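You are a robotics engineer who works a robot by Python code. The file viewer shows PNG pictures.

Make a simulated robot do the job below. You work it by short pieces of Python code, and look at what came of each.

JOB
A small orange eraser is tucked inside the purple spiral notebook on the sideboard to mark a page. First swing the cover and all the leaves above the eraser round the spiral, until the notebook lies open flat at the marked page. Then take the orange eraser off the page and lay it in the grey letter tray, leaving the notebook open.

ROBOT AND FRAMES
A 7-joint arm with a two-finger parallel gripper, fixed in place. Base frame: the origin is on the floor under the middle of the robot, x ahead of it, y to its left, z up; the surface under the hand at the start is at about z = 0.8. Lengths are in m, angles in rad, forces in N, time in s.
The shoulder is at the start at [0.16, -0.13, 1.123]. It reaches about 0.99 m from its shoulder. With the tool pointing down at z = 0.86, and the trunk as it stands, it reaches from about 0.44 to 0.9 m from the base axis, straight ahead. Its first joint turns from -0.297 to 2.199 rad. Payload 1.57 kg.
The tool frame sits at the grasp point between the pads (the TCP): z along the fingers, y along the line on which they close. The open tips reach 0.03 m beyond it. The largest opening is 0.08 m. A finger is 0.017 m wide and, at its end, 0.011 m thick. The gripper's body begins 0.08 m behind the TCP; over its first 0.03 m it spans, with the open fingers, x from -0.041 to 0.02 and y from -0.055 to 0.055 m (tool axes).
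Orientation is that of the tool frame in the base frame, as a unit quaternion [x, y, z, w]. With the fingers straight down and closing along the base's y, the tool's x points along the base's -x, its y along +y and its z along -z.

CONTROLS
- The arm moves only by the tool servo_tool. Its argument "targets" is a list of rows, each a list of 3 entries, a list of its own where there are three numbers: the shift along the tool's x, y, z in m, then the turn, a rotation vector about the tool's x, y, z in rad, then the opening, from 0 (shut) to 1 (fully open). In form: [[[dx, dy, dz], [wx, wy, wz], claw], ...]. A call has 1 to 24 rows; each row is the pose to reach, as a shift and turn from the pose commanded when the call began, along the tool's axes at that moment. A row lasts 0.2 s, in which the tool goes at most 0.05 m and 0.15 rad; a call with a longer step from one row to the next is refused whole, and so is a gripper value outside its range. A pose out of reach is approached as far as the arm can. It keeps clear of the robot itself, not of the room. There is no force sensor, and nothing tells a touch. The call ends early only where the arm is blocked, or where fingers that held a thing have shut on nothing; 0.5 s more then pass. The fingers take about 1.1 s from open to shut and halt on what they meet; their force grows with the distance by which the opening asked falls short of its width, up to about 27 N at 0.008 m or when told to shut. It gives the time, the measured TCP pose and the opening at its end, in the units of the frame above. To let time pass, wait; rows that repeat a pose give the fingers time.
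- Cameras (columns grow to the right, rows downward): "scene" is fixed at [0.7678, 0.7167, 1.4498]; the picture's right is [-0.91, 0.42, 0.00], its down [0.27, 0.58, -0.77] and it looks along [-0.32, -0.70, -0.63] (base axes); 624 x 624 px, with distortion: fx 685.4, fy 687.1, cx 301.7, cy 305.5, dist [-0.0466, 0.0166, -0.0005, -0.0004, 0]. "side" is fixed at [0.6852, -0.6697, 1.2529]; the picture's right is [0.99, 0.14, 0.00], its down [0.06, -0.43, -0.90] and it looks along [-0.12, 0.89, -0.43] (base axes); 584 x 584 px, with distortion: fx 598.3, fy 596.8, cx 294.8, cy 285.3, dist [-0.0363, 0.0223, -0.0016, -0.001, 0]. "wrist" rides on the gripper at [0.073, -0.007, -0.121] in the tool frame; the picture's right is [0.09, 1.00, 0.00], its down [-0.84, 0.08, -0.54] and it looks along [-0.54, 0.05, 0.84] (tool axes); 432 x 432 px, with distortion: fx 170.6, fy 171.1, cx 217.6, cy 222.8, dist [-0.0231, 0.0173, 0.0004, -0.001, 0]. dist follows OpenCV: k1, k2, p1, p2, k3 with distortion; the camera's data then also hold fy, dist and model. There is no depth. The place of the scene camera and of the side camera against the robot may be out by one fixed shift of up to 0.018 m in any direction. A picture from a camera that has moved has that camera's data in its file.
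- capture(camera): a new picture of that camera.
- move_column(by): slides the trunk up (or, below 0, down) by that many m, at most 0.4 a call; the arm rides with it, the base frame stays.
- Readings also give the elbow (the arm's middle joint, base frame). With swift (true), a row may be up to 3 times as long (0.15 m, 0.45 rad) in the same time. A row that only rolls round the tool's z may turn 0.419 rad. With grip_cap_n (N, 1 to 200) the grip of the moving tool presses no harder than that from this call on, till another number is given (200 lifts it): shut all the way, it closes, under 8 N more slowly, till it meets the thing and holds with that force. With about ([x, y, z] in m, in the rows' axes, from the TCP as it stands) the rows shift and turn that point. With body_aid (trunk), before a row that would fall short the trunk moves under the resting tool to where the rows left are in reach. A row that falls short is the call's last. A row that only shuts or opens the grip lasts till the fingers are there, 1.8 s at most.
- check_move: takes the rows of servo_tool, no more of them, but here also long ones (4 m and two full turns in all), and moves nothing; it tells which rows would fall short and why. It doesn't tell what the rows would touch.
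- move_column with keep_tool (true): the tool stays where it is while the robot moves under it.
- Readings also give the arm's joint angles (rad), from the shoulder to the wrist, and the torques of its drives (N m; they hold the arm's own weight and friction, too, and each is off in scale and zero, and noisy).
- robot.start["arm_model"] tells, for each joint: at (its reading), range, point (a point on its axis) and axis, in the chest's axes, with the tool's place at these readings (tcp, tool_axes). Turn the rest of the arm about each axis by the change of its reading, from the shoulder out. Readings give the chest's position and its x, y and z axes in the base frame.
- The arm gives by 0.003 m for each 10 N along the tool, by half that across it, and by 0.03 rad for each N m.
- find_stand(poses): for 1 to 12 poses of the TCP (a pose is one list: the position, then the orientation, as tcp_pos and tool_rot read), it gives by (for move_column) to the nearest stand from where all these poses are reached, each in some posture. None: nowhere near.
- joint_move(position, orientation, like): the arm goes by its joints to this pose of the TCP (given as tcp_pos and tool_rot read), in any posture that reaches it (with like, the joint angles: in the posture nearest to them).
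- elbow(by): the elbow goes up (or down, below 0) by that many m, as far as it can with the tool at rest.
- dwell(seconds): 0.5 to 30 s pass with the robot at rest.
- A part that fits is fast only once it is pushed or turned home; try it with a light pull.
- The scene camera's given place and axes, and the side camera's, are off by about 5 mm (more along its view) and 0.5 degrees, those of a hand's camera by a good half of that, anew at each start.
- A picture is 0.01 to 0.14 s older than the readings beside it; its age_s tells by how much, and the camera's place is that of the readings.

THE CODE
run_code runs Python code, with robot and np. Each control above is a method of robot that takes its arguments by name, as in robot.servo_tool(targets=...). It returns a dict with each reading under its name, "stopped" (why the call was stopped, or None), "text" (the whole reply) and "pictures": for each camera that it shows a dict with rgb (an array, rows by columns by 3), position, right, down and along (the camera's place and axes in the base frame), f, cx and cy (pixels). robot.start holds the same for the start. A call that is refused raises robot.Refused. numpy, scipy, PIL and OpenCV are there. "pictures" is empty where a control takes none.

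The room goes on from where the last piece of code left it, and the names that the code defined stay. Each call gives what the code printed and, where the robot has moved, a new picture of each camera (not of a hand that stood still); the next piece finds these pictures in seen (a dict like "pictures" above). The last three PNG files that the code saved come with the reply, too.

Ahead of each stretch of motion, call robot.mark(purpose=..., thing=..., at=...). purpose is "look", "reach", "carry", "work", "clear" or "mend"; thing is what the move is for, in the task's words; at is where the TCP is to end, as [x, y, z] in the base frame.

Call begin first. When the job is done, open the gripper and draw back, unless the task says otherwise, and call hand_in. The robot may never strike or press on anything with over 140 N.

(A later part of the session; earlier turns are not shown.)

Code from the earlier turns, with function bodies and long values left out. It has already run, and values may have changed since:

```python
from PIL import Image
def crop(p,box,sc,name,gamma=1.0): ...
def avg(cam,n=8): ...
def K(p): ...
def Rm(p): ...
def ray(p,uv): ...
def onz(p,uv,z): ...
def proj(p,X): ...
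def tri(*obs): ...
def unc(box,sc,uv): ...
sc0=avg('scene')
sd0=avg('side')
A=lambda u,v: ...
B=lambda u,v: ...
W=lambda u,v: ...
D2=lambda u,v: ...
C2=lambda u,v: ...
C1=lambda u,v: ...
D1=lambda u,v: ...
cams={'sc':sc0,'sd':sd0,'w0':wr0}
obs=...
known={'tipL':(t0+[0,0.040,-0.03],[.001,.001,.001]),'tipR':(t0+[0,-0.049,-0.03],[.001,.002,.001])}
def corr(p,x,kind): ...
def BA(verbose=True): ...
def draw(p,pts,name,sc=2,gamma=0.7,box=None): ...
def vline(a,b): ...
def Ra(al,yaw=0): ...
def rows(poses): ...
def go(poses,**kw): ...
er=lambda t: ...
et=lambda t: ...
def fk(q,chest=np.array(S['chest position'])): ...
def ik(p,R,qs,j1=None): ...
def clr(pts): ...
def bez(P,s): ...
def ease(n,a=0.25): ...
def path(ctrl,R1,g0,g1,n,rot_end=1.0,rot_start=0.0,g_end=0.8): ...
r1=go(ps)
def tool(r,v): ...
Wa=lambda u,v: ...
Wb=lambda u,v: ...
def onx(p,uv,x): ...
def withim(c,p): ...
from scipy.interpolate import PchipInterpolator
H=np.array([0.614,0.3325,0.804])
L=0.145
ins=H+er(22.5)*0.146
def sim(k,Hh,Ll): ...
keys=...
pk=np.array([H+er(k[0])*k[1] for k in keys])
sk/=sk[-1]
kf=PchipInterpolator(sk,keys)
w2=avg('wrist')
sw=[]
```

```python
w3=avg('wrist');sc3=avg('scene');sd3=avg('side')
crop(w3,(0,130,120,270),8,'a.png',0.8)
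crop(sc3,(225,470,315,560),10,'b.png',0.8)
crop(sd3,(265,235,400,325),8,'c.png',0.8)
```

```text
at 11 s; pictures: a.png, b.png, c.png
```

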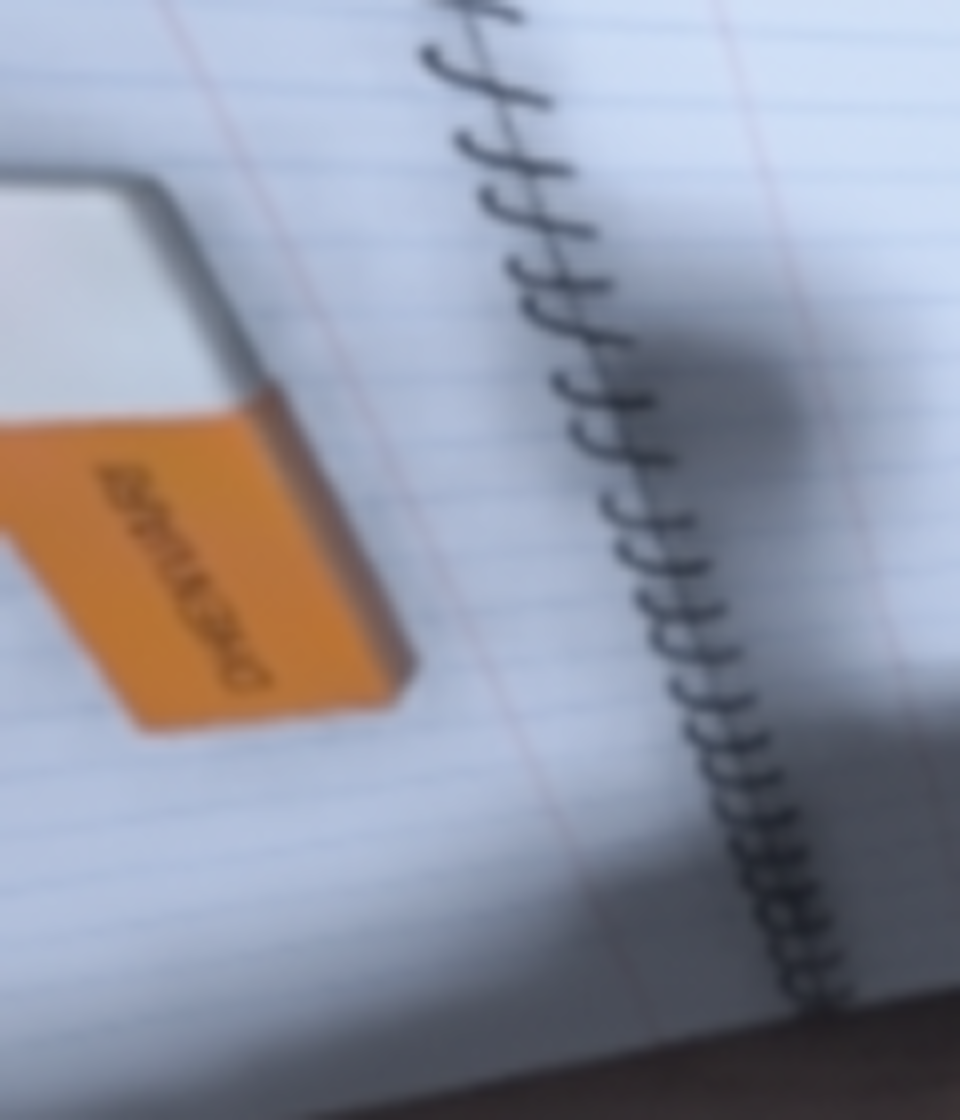

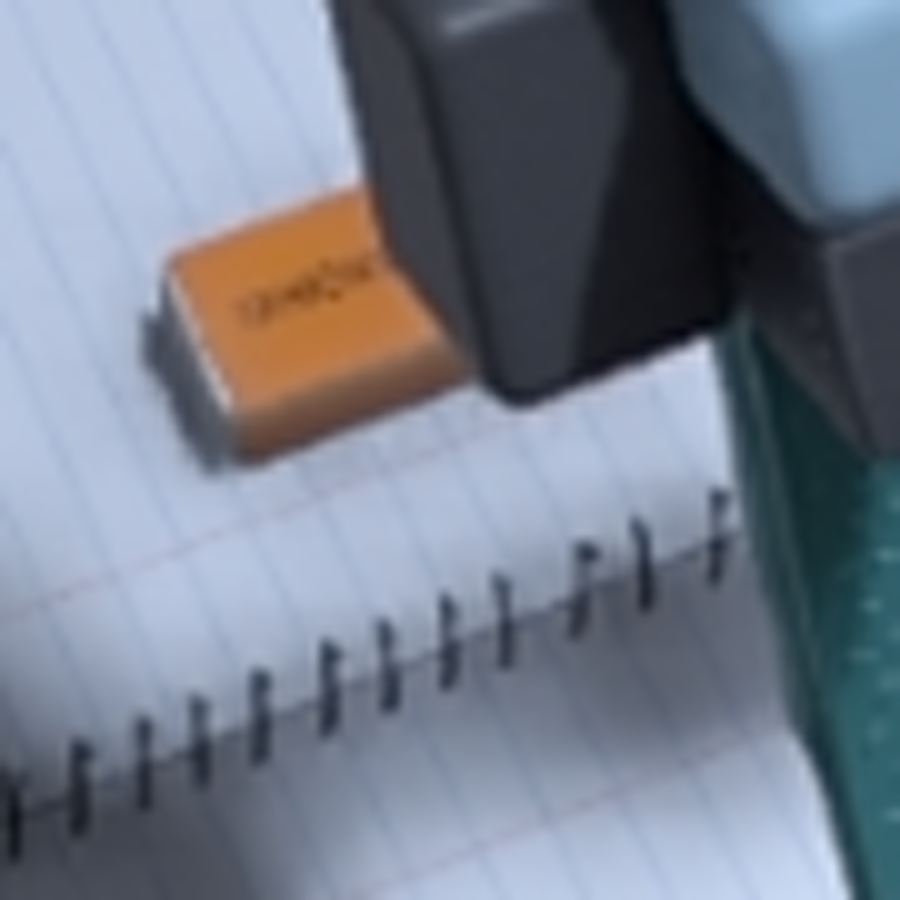

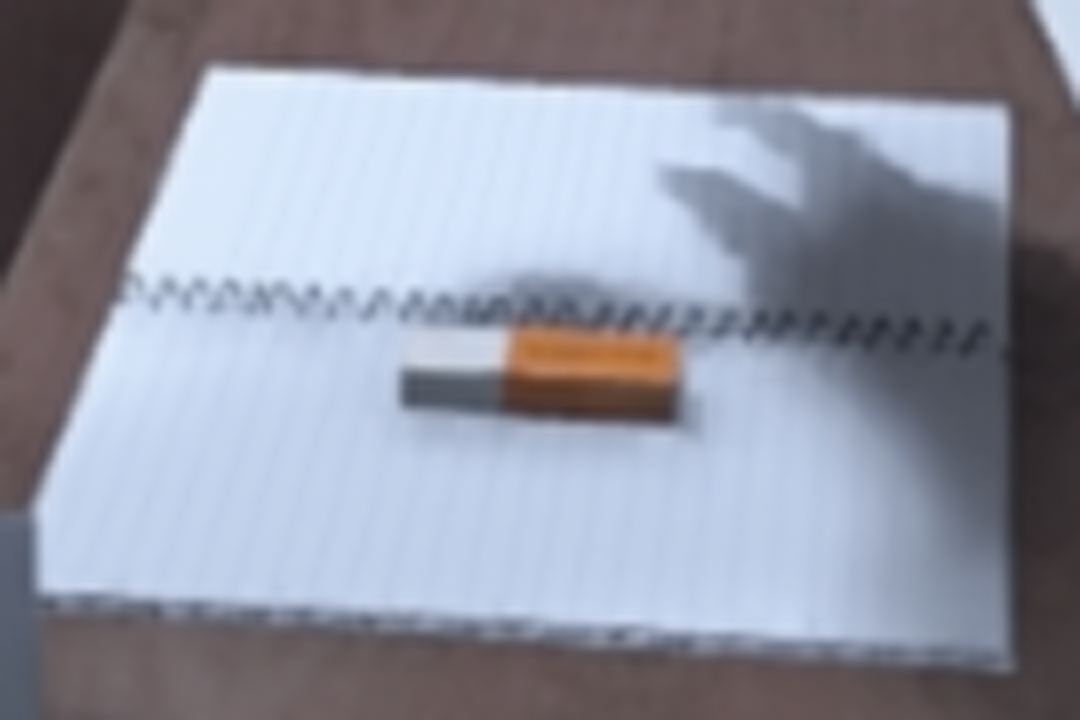

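```python
W3=lambda u,v:unc((0,130),8,(u,v)); C3=lambda u,v:unc((225,470),10,(u,v)); D3=lambda u,v:unc((265,235),8,(u,v)); W2=lambda u,v:unc((130,40),5,(u,v))
cams['w3']=w3;cams['w2']=w2
obs['free-']['w2']=W2(541,62)
obs['e1']={'w3':W3(140,738),'sc':C3(165,258),'sd':D3(680,381)}
obs['e2']={'w3':W3(396,710),'sc':C3(230,414),'sd':D3(683,334)}
obs['e3']={'w3':W3(248,411),'sd':D3(510,326)}
obs['e4']={'w3':W3(122,186),'sd':D3(410,324)}
obs['open-']={'w3':(211.5,81.5),'sc':(438,610),'sd':D3(207,64)}
obs['open+']={'w3':(203,235),'sd':D3(1009,103)}
obs['page+']={'sc':(158.3,461.3),'sd':D3(1012,654)}
obs['tipU1']={'sc':unc((190,350),10,(408,432))}; known['tipU1']=(tool(r1,[0,0.0205,0.029]),[.001]*3)
CC,X,cx_=BA()
for uv in ((430,50),(560,385),(675,685)): print('spiral',onz(CC['w3'],W3(*uv),0.805))
```

```text
[[ 0.001  -0.0046  0.0009]
 [ 0.0035  0.002   0.008 ]
 [-0.0013  0.0056  0.001 ]
 [-0.0008  0.0055 -0.0036]
 [-0.0021 -0.0006 -0.0079]
 [ 0.0008 -0.0017  0.0014]
 [-0.001   0.0023  0.0063]] 29.817934099893503
free+ [0.7136 0.197  0.86  ] [0.0009 0.0013 0.001 ] {'sc': [-0.1, -0.1], 'sd': [0.1, -0.4], 'w1': [-0.4, -0.2]}
free- [0.5091 0.1968 0.8603] [0.0009 0.0014 0.001 ] {'sc': [-0.2, -0.0], 'sd': [-1.0, -0.2], 'w1': [0.4, -2.1], 'w2': [-0.3, 1.1]}
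spine+ [0.7142 0.3326 0.8077] [0.001  0.0014 0.0015] {'sc': [0.2, -0.1], 'sd': [0.4, 0.0]}
spine- [0.5088 0.332  0.8082] [0.0011 0.0014 0.0016] {'sc': [-0.1, 0.1], 'sd': [-0.2, -0.1]}
knob [ 0.8292 -0.0577  0.86  ] [0.0009 0.0014 0.0011] {'sc': [0.0, 0.1], 'sd': [-0.0, -0.2], 'w0': [-0.2, 0.0]}
pad1 [ 0.7874 -0.2413  0.8127] [0.001  0.0013 0.0012] {'sc': [0.9, -0.1], 'sd': [0.9, -0.0], 'w0': [0.1, -0.4]}
pad2 [ 0.7879 -0.1355  0.8141] [0.0009 0.0013 0.0011] {'sc': [-0.1, 0.0], 'sd': [0.1, -0.0], 'w0': [0.0, -0.3]}
pad3 [ 0.8574 -0.1363  0.8156] [0.0012 0.0018 0.0019] {'sd': [-0.6, 0.2], 'w0': [-0.1, 1.4]}
pad4 [ 0.8581 -0.2411  0.813 ] [0.0011 0.0014 0.0016] {'sd': [-0.5, 0.1], 'w0': [-0.1, 1.2]}
cloth [ 0.7378 -0.2803  0.7996] [0.0009 0.0013 0.0014] {'sd': [-0.1, -0.0], 'w0': [-0.0, 0.1]}
punchb1 [0.8043 0.0727 0.8098] [0.0009 0.0014 0.0011] {'sc': [0.4, -0.1], 'sd': [0.8, 0.4], 'w0': [0.4, -0.1]}
punchb2 [0.8043 0.1881 0.8101] [0.001  0.0015 0.0013] {'sc': [-0.1, 0.0], 'sd': [-0.2, 0.0]}
puncht1 [0.8165 0.0759 0.8806] [0.0009 0.0014 0.001 ] {'sc': [0.2, 0.0], 'sd': [0.2, -0.2], 'w0': [-0.1, -0.0]}
puncht2 [0.8164 0.1872 0.8819] [0.0009 0.0016 0.0013] {'sc': [-0.1, 0.0], 'sd': [-0.2, 0.0]}
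puncht3 [0.8115 0.0763 0.8687] [0.0009 0.0014 0.001 ] {'sc': [-0.2, 0.0], 'sd': [0.1, -0.0], 'w0': [0.0, -0.3]}
tr_bk+ [ 0.7562 -0.238   0.8623] [0.0009 0.0012 0.0011] {'sc': [-0.2, -0.0], 'sd': [-0.1, 0.0], 'w0': [0.0, -0.0]}
tr_bk- [ 0.5069 -0.2392  0.8641] [0.0013 0.0017 0.0015] {'sc': [-0.0, 0.0], 'sd': [-0.0, -0.0]}
tr_post+t [0.7289 0.103  0.8637] [0.0009 0.0014 0.001 ] {'sc': [0.1, -0.0], 'sd': [0.1, 0.0]}
tr_post+b [0.7287 0.0998 0.8119] [0.001  0.0014 0.0011] {'sc': [-0.1, 0.0], 'sd': [-0.2, -0.0]}
tr_post-t [0.5337 0.1023 0.8648] [0.0009 0.0013 0.001 ] {'sc': [0.0, -0.1], 'sd': [0.6, 0.3], 'w1': [0.1, -0.1]}
tr_post-b [0.5346 0.0993 0.8125] [0.0009 0.0012 0.0011] {'sc': [-0.4, 0.2], 'sd': [0.4, -0.4], 'w1': [-0.0, -0.2]}
tipL [ 0.8279 -0.156   0.9305] [0.0007 0.0009 0.0008] {'sd': [0.1, 0.1]}
tipR [ 0.8281 -0.2463  0.93  ] [0.0007 0.0015 0.0009] {'sd': [0.0, -0.1]}
er- [0.5807 0.2756 0.8056] [0.0011 0.0051 0.0027] {'w1': [0.2, 0.0], 'sd': [-0.0, 0.3]}
er+ [0.6417 0.2754 0.8047] [0.0013 0.0034 0.002 ] {'w1': [0.0, 0.0], 'sd': [-0.0, 0.0]}
e1 [0.6411 0.2797 0.8152] [0.0009 0.0013 0.0013] {'w3': [-0.0, -0.0], 'sc': [-0.3, 0.1], 'sd': [-0.4, -0.1]}
e2 [0.6413 0.3019 0.8158] [0.0009 0.0013 0.0013] {'w3': [-0.1, 0.2], 'sc': [0.3, 0.1], 'sd': [0.1, 0.1]}
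e3 [0.6029 0.3028 0.8154] [0.001  0.0013 0.0014] {'w3': [-0.0, -0.1], 'sd': [0.2, -0.0]}
e4 [0.5801 0.3023 0.8146] [0.001  0.0013 0.0014] {'w3': [0.0, 0.0], 'sd': [-0.1, 0.0]}
open- [0.509  0.4765 0.8041] [0.001  0.0012 0.0017] {'w3': [0.1, 0.2], 'sc': [0.4, -0.3], 'sd': [0.3, 0.4]}
open+ [0.7135 0.4767 0.8048] [0.0014 0.0017 0.0019] {'w3': [-0.0, -0.0], 'sd': [0.0, -0.0]}
page+ [0.7117 0.1871 0.8027] [0.0011 0.0014 0.0012] {'sc': [-0.7, 0.2], 'sd': [-1.3, -0.1]}
tipU1 [0.6153 0.1872 0.8786] [0.0008 0.0009 0.0009] {'sc': [0.3, -0.1]}
spiral [0.5675 0.3275 0.805 ]
spiral [0.6047 0.3273 0.805 ]
spiral [0.648  0.3273 0.805 ]
at 11 s; pictures: none, as the robot has not moved
```

```python
eg=np.array([0.612,0.291,0.8365])
ps=path([[0.612,0.33,0.91],[0.612,0.291,0.905],eg+[0,0,0.025]],Ra(90),0.047,0.039,10,rot_end=0.85)
c=robot.check_move(targets=rows(ps+[(eg,Ra(90),0.039)]));print(c['text'])
if 'every row' in c['text']:
    robot.mark(purpose='reach',thing='orange eraser',at=eg.tolist())
    r4=go(ps)
    w4=avg('wrist');w4c=corr(w4,cx_[12:18],'w')
    eb=[[0.580,0.280,0.8152],[0.641,0.280,0.8152],[0.641,0.3023,0.8152],[0.580,0.3023,0.8152],[0.580,0.280,0.8152]]
    draw(w4c,{'e':eb},'a.png',6,0.8,(150,100,300,260))
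    draw(withim(CC['sd'],avg('side')),{'e':eb,'t':tool(r4,[[-.0085,-.03,.03],[.0085,-.03,.03]])},'b.png',10,0.8,(295,220,375,305))
```

```text
every row is in reach
time_s: 13.6
tcp_pos: [0.6111, 0.2896, 0.8629]
tool_rot: [0.0, 1.0, 0.001, 0.0]
gripper_width: 0.0392
joint angles: [-0.157, 1.26, 1.068, 1.473, -1.173, 1.126, 1.461]
joint torques: [-1.27, -27.38, 3.27, -3.72, 0.67, 0.19, 0.01]
elbow: [0.5384, -0.0335, 1.2311]
joints allow a turn about the tool's z of: [1.571, -4.538]
trunk travel left (down, up): [-0.698, 0.092]
chest position: [0.1602, 0.0, 1.1222]
chest axes: [[1.0, 0.0, -0.0006], [0.0, 1.0, -0.0006], [0.0006, 0.0006, 1.0]]
err [-0.0009 -0.0014  0.0014] [0.002 0.    0.   ]
at 14 s; pictures: scene, wrist, side, a.png, b.png
```

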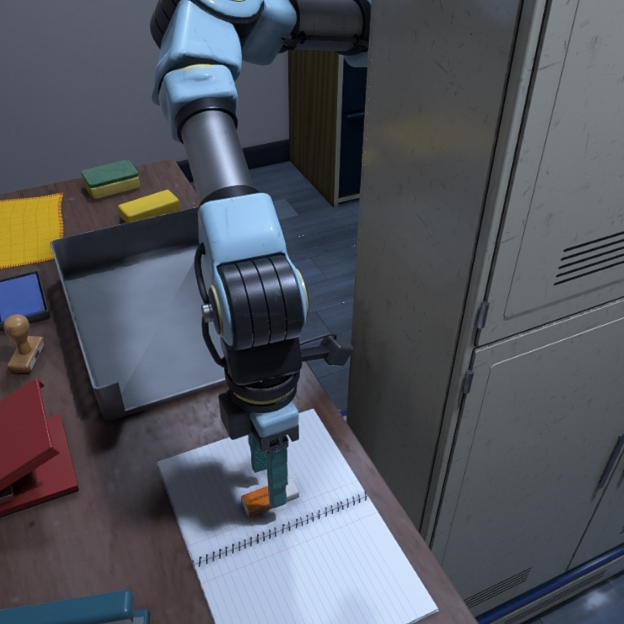

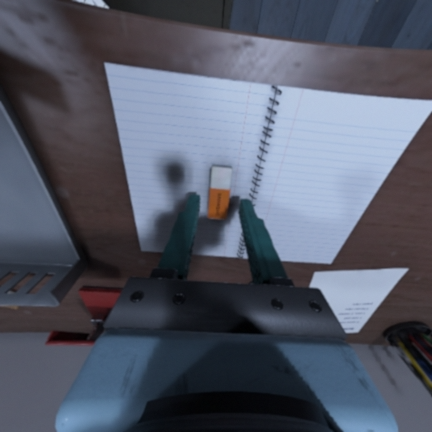

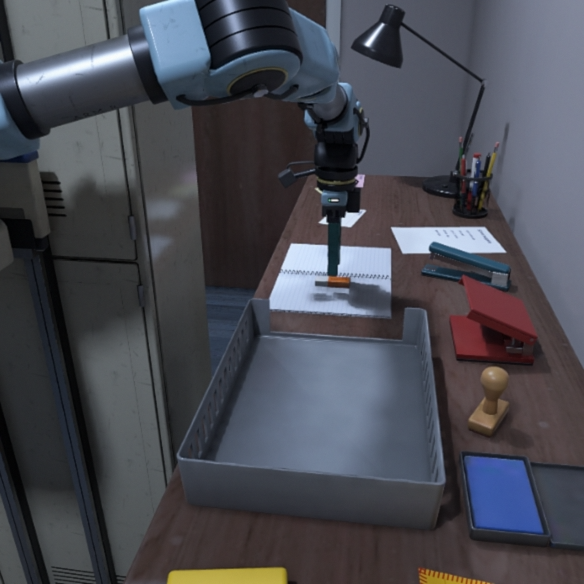

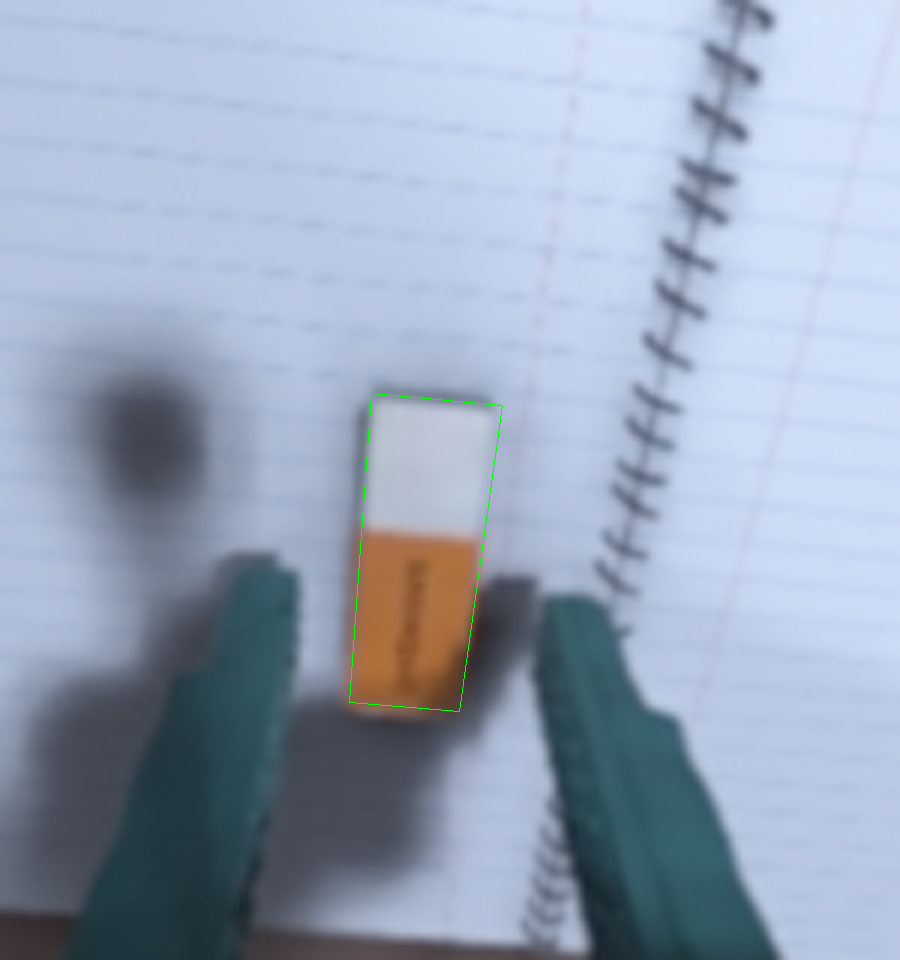

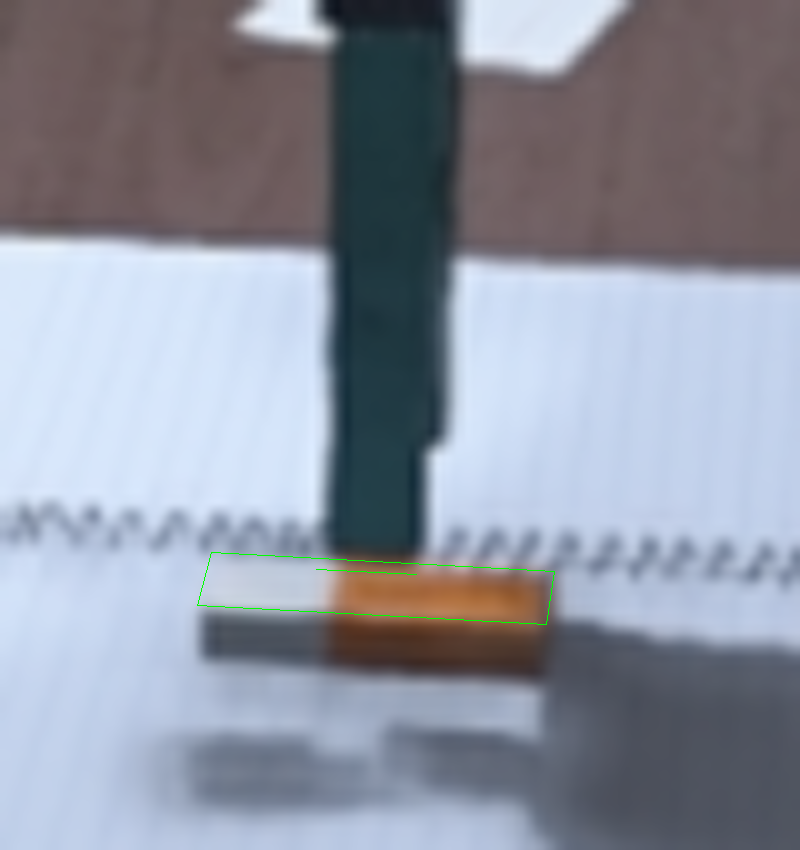

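```python
eg=np.array([0.612,0.2915,0.8345])
robot.mark(purpose='reach',thing='orange eraser',at=eg.tolist())
r5=go(path([eg],Ra(90),0.039,0.039,4)+[(eg,Ra(90),0.0)],grip_cap_n=12)
w5=avg('wrist');crop(w5,(160,140,280,260),7,'a.png',0.8)
sd5=avg('side');crop(sd5,(295,235,375,305),10,'b.png',0.8)
print('tray floor corner',tri((CC['sc'],C1(141,376)),(CC['w0'],W(272,160))),tri((CC['sd'],D1(1003,268)),(CC['w0'],W(1166,260))))
```

```text
time_s: 16.3
tcp_pos: [0.6115, 0.2901, 0.8349]
tool_rot: [0.001, 1.0, -0.002, 0.0]
gripper_width: 0.0213
joint angles: [-0.173, 1.302, 1.045, 1.459, -1.21, 1.105, 1.475]
joint torques: [-1.58, -26.05, 3.47, -4.48, 0.85, 0.47, -0.07]
elbow: [0.5423, -0.0288, 1.2085]
joints allow a turn about the tool's z of: [1.571, -4.538]
trunk travel left (down, up): [-0.698, 0.092]
chest position: [0.1602, 0.0001, 1.122]
chest axes: [[1.0, 0.0, -0.0006], [0.0, 1.0, -0.0006], [0.0006, 0.0006, 1.0]]
err [-0.0005 -0.0014  0.0004] [-0.004  0.    -0.002]
tray floor corner (array([ 0.7492, -0.2328,  0.8023]), array([0., 0.])) (array([0.7499, 0.1005, 0.8011]), array([0.0011, 0.0011]))
at 16 s; pictures: scene, wrist, side, a.png, b.png
```

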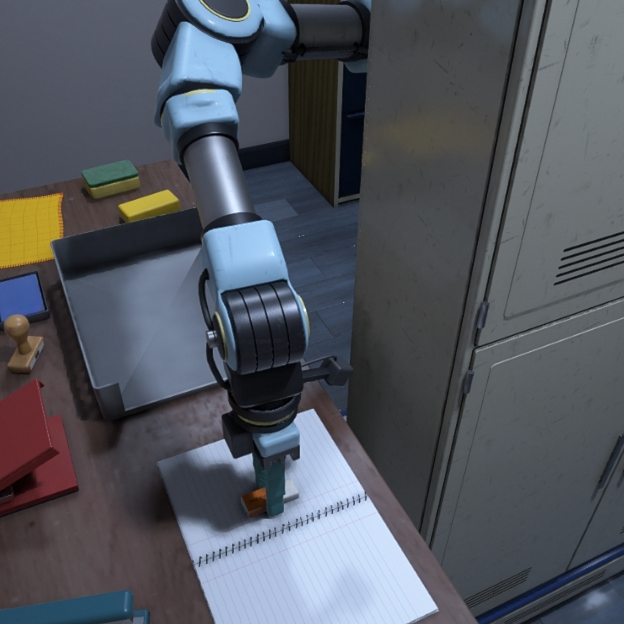

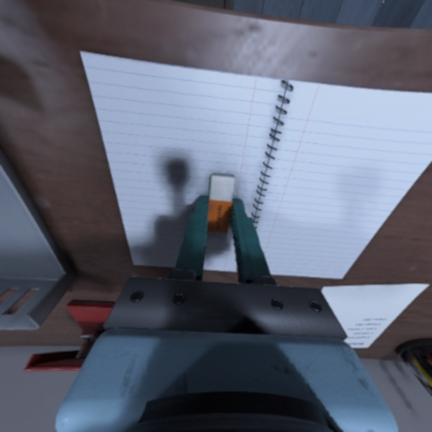

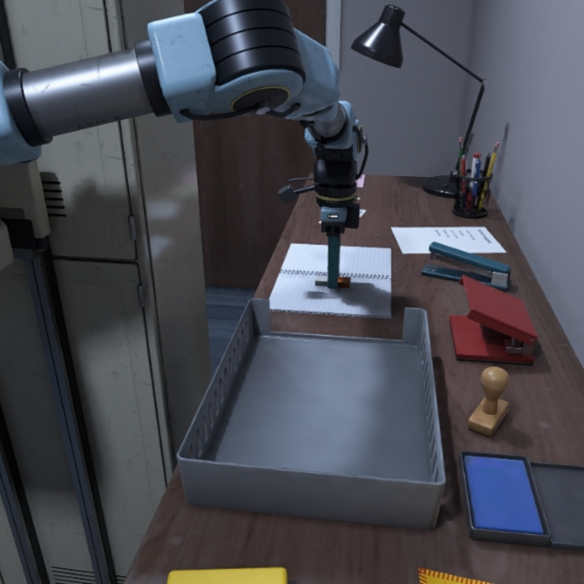

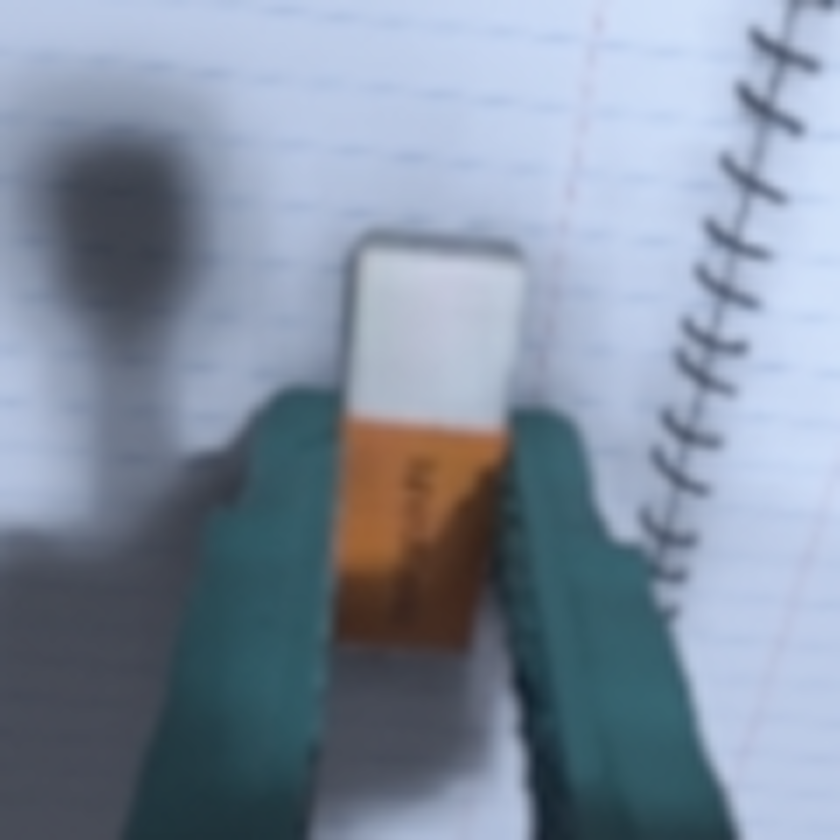

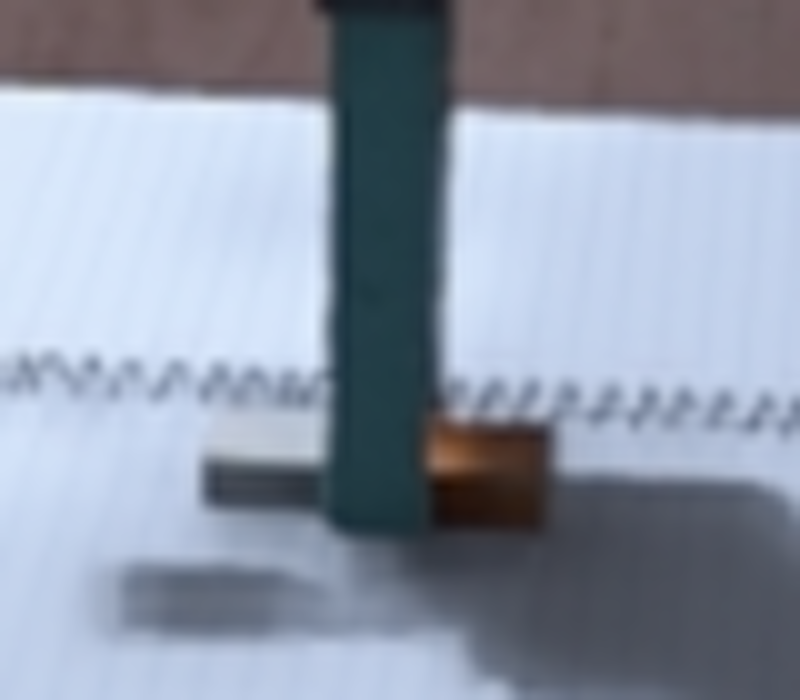

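```python
pl=np.array([0.63,-0.03,0.833])
ps=path([eg+[0,0,0.05],eg+[0,-0.01,0.085],pl+[0,0.01,0.085],pl+[0,0,0.05],pl],Ra(90),0,0,19)
c=robot.check_move(targets=rows(ps));print(c['text'])
if 'every row' in c['text']:
    robot.mark(purpose='carry',thing='orange eraser into the grey letter tray',at=pl.tolist())
    r6=go(ps)
    w6=avg('wrist');crop(w6,(160,140,280,260),7,'a.png',0.8)
    u=proj(CC['sd'],pl-[0,0,0.03])[0].astype(int)
    sd6=avg('side');crop(sd6,(u[0]-45,u[1]-45,u[0]+45,u[1]+30),10,'b.png',0.7)
```

```text
every row is in reach
time_s: 20.3
tcp_pos: [0.6274, -0.0305, 0.835]
tool_rot: [0.001, 1.0, -0.001, 0.001]
gripper_width: 0.0213
joint angles: [0.538, 1.15, 1.023, 1.986, -1.344, 0.929, 1.255]
joint torques: [-0.66, -20.88, 0.37, -2.31, 0.75, 0.5, -0.2]
elbow: [0.5002, -0.2929, 1.2684]
joints allow a turn about the tool's z of: [2.793, -4.189]
trunk travel left (down, up): [-0.698, 0.092]
chest position: [0.1611, -0.0007, 1.1223]
chest axes: [[1.0, -0.0001, -0.0005], [0.0001, 1.0, -0.0001], [0.0005, 0.0001, 1.0]]
err [-0.0026 -0.0005  0.002 ] [-0.002 -0.002 -0.002]
at 20 s; pictures: scene, wrist, side, a.png, b.png
```

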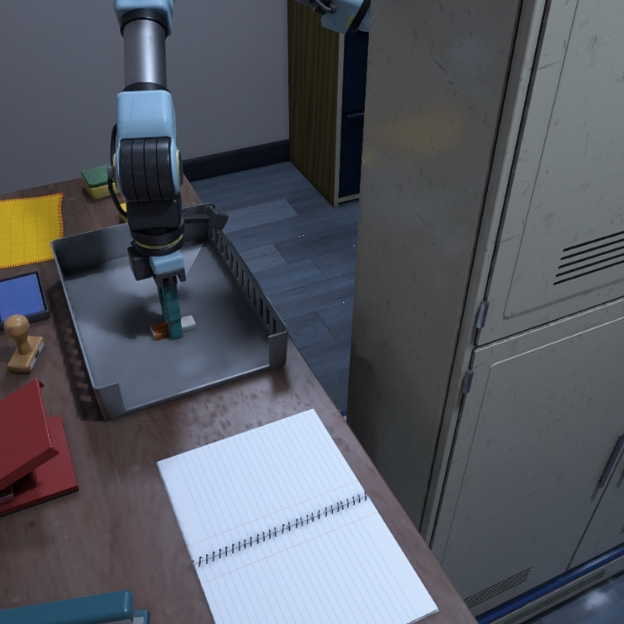

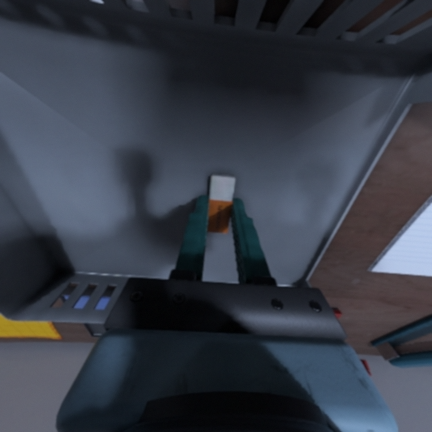

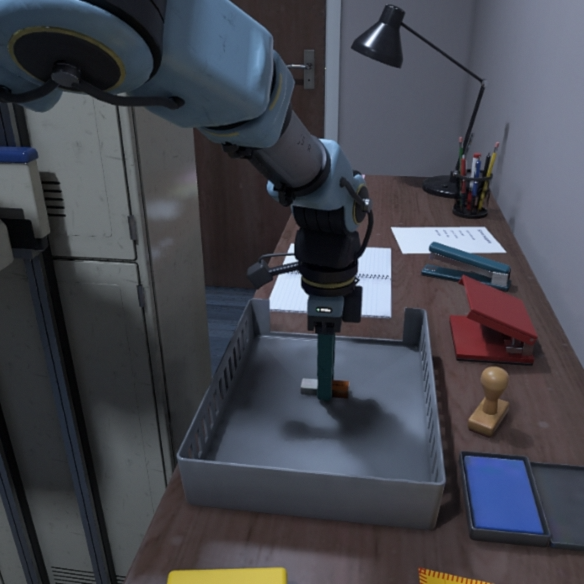

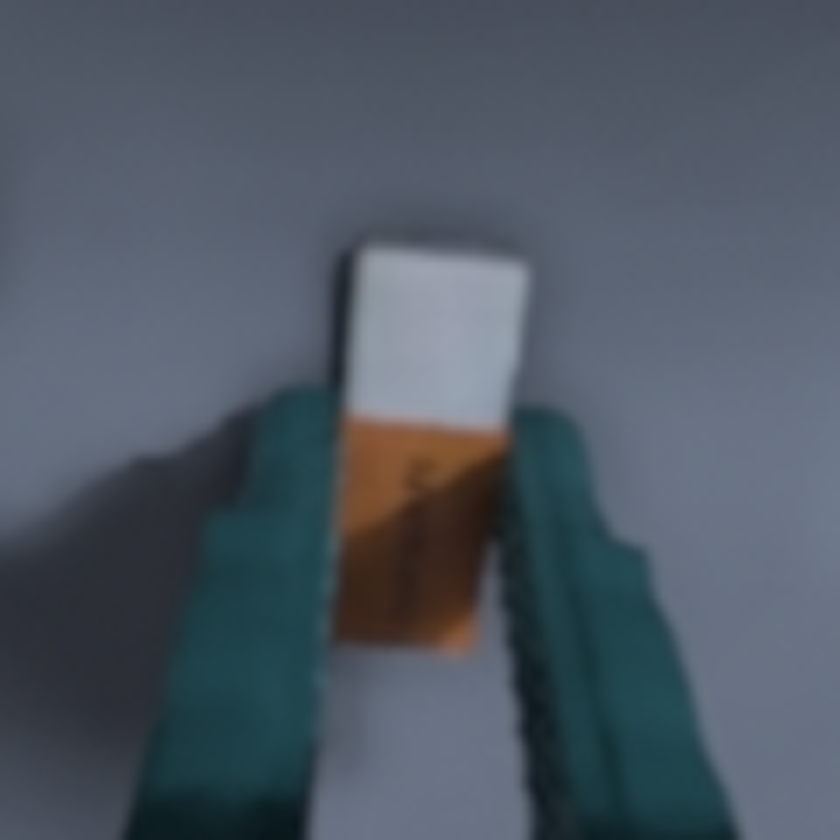

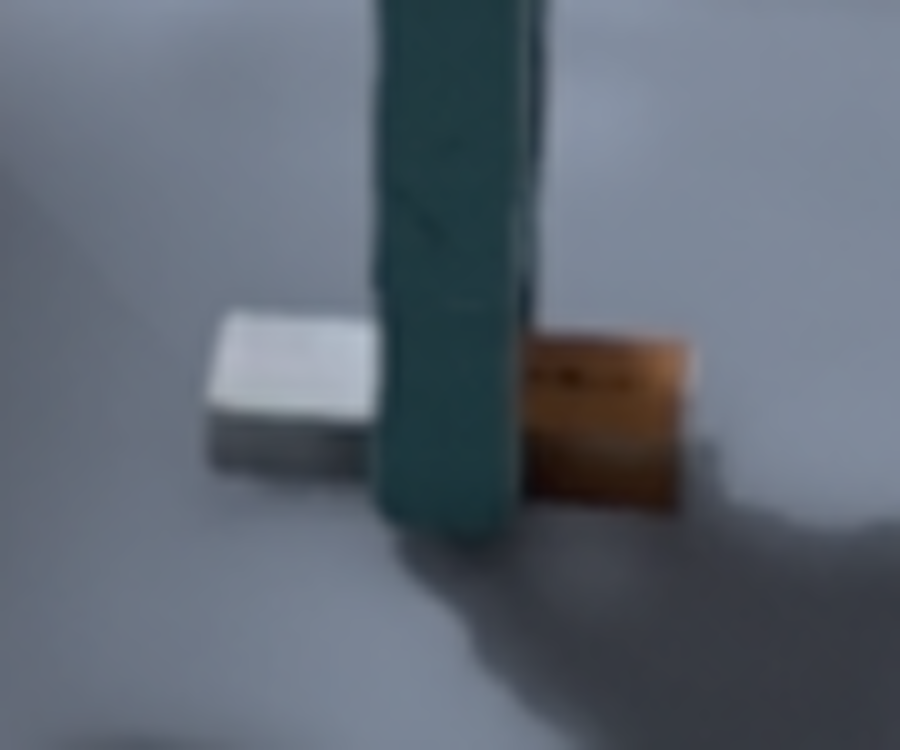

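```python
pl2=pl-[0,0,0.002]
robot.mark(purpose='carry',thing='orange eraser into the grey letter tray',at=pl2.tolist())
r7=go([(pl2,Ra(90),0)])
up=pl2+[0,0,0.14]
robot.mark(purpose='clear',thing='orange eraser',at=up.tolist())
r8=go([(pl2,Ra(90),0.042)]+path([up],Ra(90),0.042,0.08,8))
crop(avg('side'),(240,230,440,430),5,'a.png',0.8)
crop(avg('scene'),(120,290,460,624),3,'b.png',0.9)
```

```text
time_s: 20.7
tcp_pos: [0.6274, -0.0306, 0.8349]
tool_rot: [0.0, 1.0, 0.001, 0.001]
gripper_width: 0.0213
joint angles: [0.539, 1.15, 1.023, 1.986, -1.344, 0.927, 1.253]
joint torques: [-1.17, -18.37, -0.39, -3.03, 0.35, 0.3, -0.03]
elbow: [0.5029, -0.2949, 1.2724]
joints allow a turn about the tool's z of: [2.793, -4.189]
trunk travel left (down, up): [-0.698, 0.092]
chest position: [0.1608, -0.0007, 1.1223]
chest axes: [[1.0, 0.0, -0.0003], [0.0, 1.0, -0.0001], [0.0003, 0.0001, 1.0]]
RESYNC
err [-0.0026 -0.0006  0.0039] [ 0.002 -0.002  0.   ]
time_s: 22.9
tcp_pos: [0.6331, -0.0291, 0.9693]
tool_rot: [-0.001, 1.0, 0.002, 0.001]
gripper_width: 0.0798
joint angles: [0.648, 0.97, 1.251, 1.969, -1.079, 1.093, 1.1]
joint torques: [-1.99, -19.82, 1.97, -5.41, 0.78, 0.47, -0.19]
elbow: [0.4506, -0.3049, 1.3409]
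joints allow a turn about the tool's z of: [2.793, -4.189]
trunk travel left (down, up): [-0.698, 0.092]
chest position: [0.161, 0.0001, 1.1216]
chest axes: [[1.0, 0.0, -0.0006], [0.0, 1.0, -0.0001], [0.0006, 0.0001, 1.0]]
err [ 0.0031  0.0009 -0.0017] [ 0.004 -0.002  0.002]
at 23 s; pictures: scene, wrist, side, a.png, b.png
```

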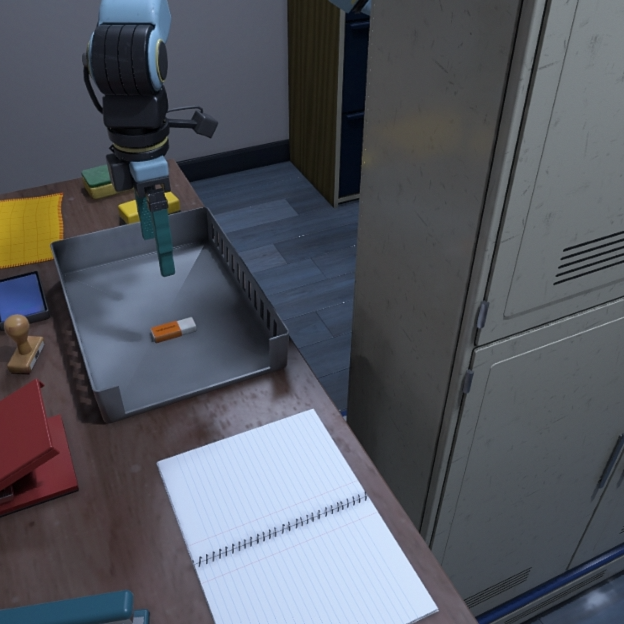

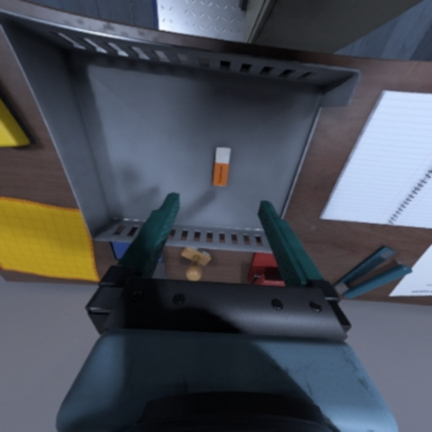

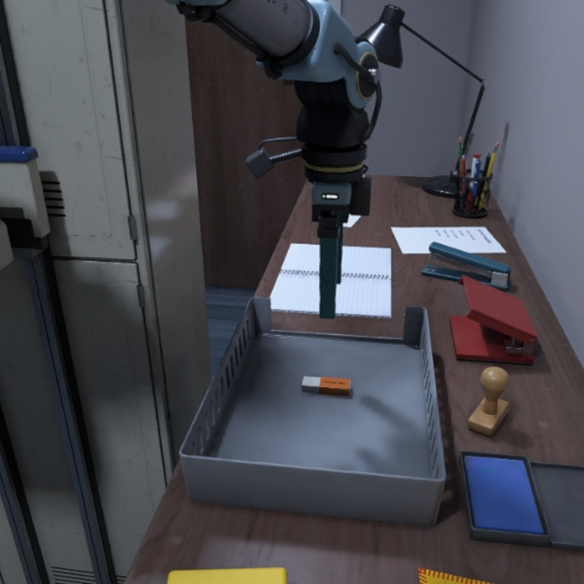

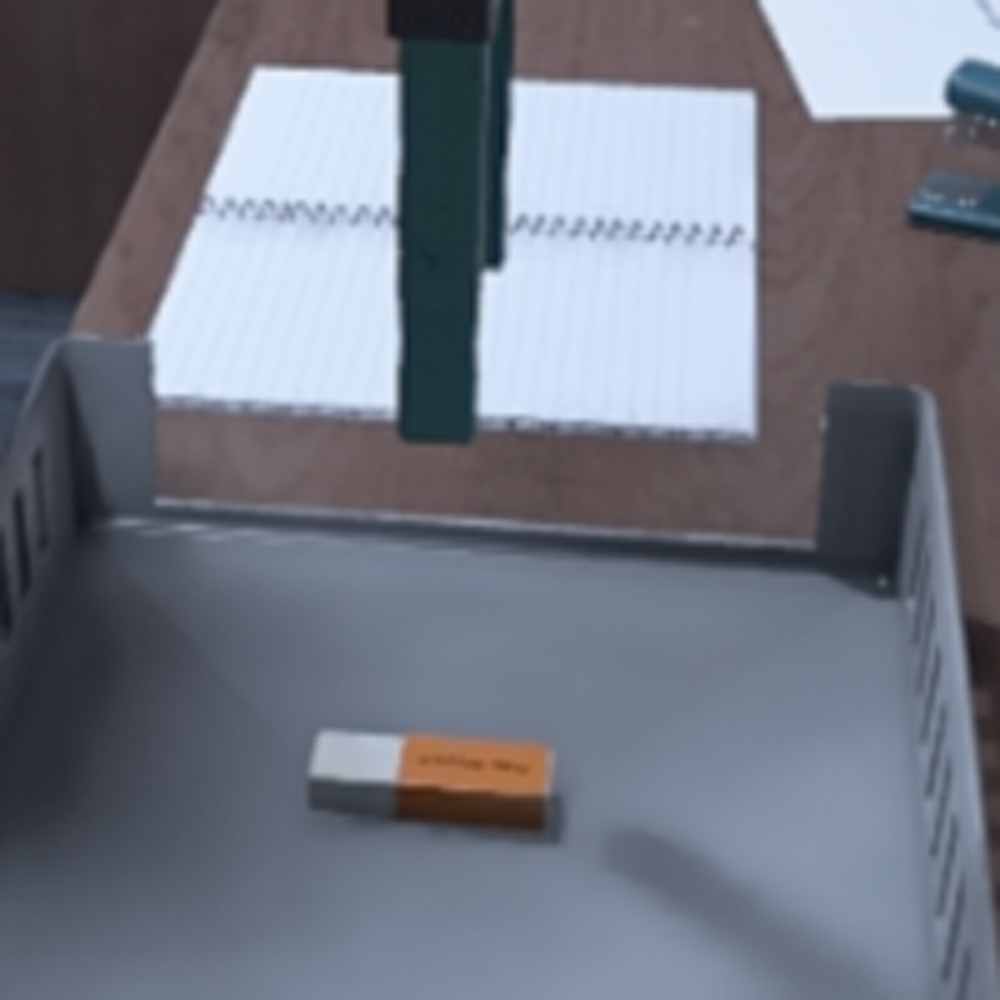

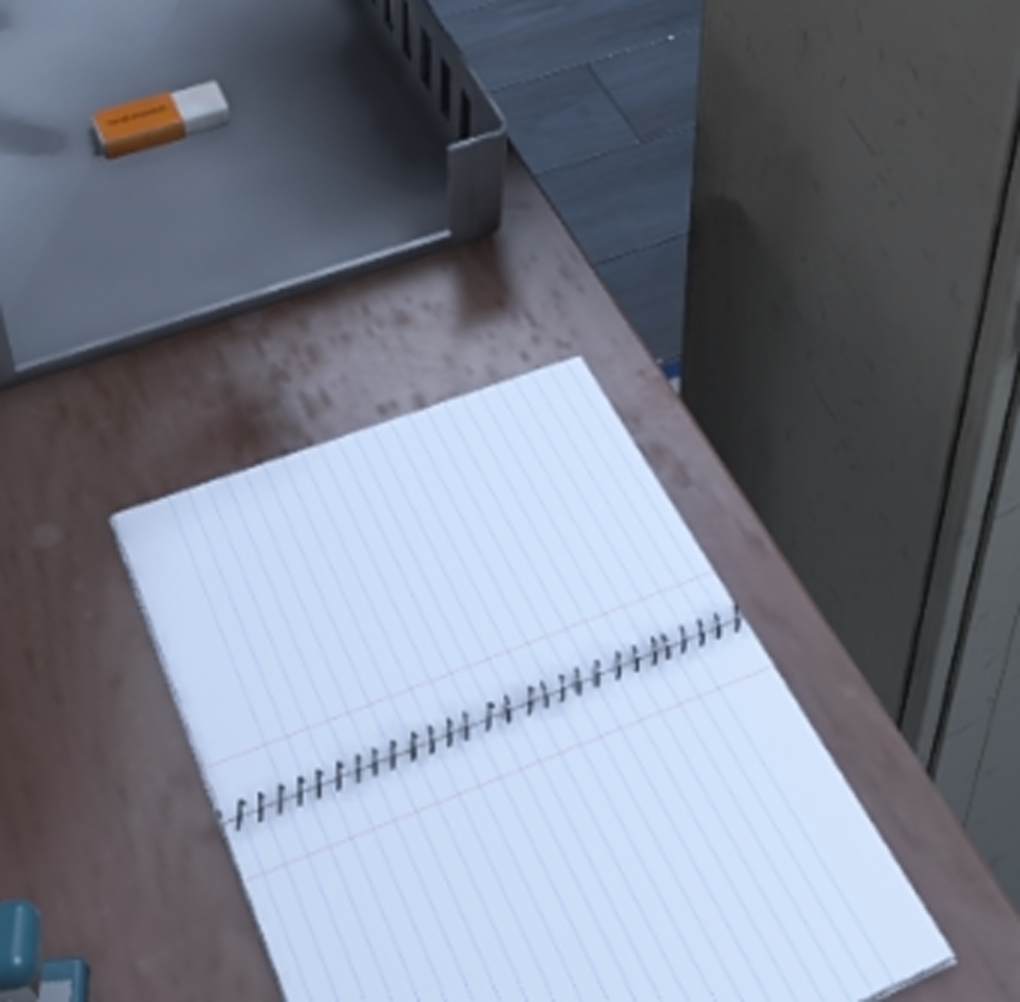

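```python
E=lambda u,v:unc((120,290),3,(u,v)); F=lambda u,v:unc((240,230),5,(u,v))
print(tri((CC['sc'],E(448,148)),(CC['sd'],F(150,340)))[0]-X['tr_post-t'])
print(tri((CC['sc'],E(17,368)),(CC['sd'],F(815,544)))[0]-X['tr_post+b'])
a=avg('scene');b=avg('side')
Image.fromarray(np.hstack([np.clip(np.abs(a['rgb']-sc0['rgb'])*3,0,255)[:584],np.clip(np.abs(b['rgb']-sd0['rgb'])*3,0,255)]).astype(np.uint8)).save('a.png')
```

```text
[ 0.0004  0.0038 -0.0001]
[ 0.0007  0.0045 -0.0002]
at 23 s; pictures: a.png
```

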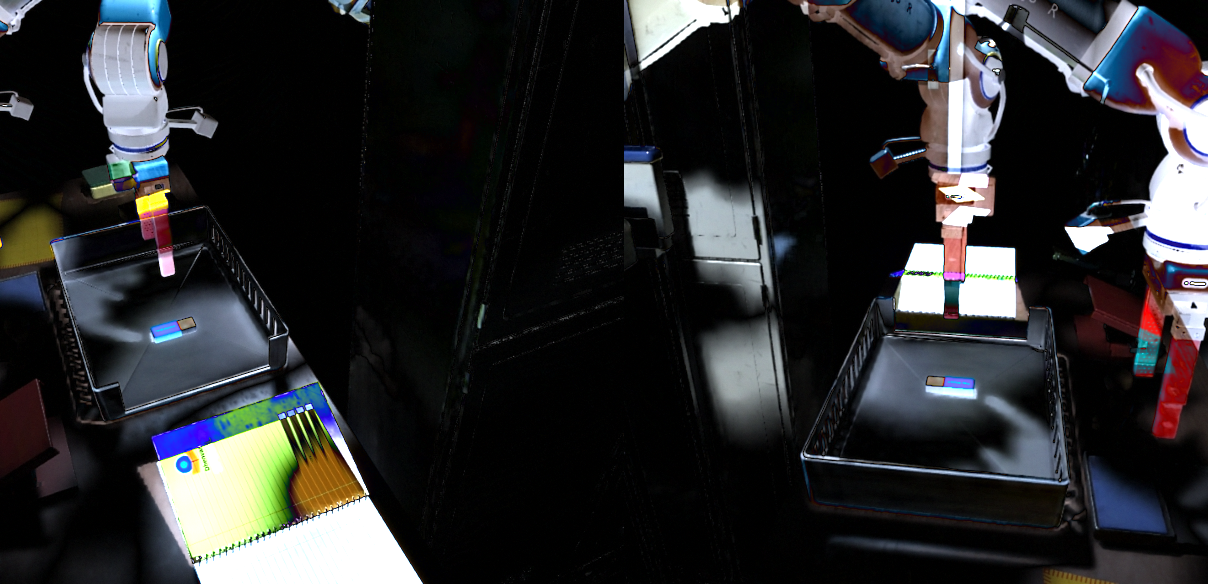

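Request:
hand_in()

```text
Handed in.
```

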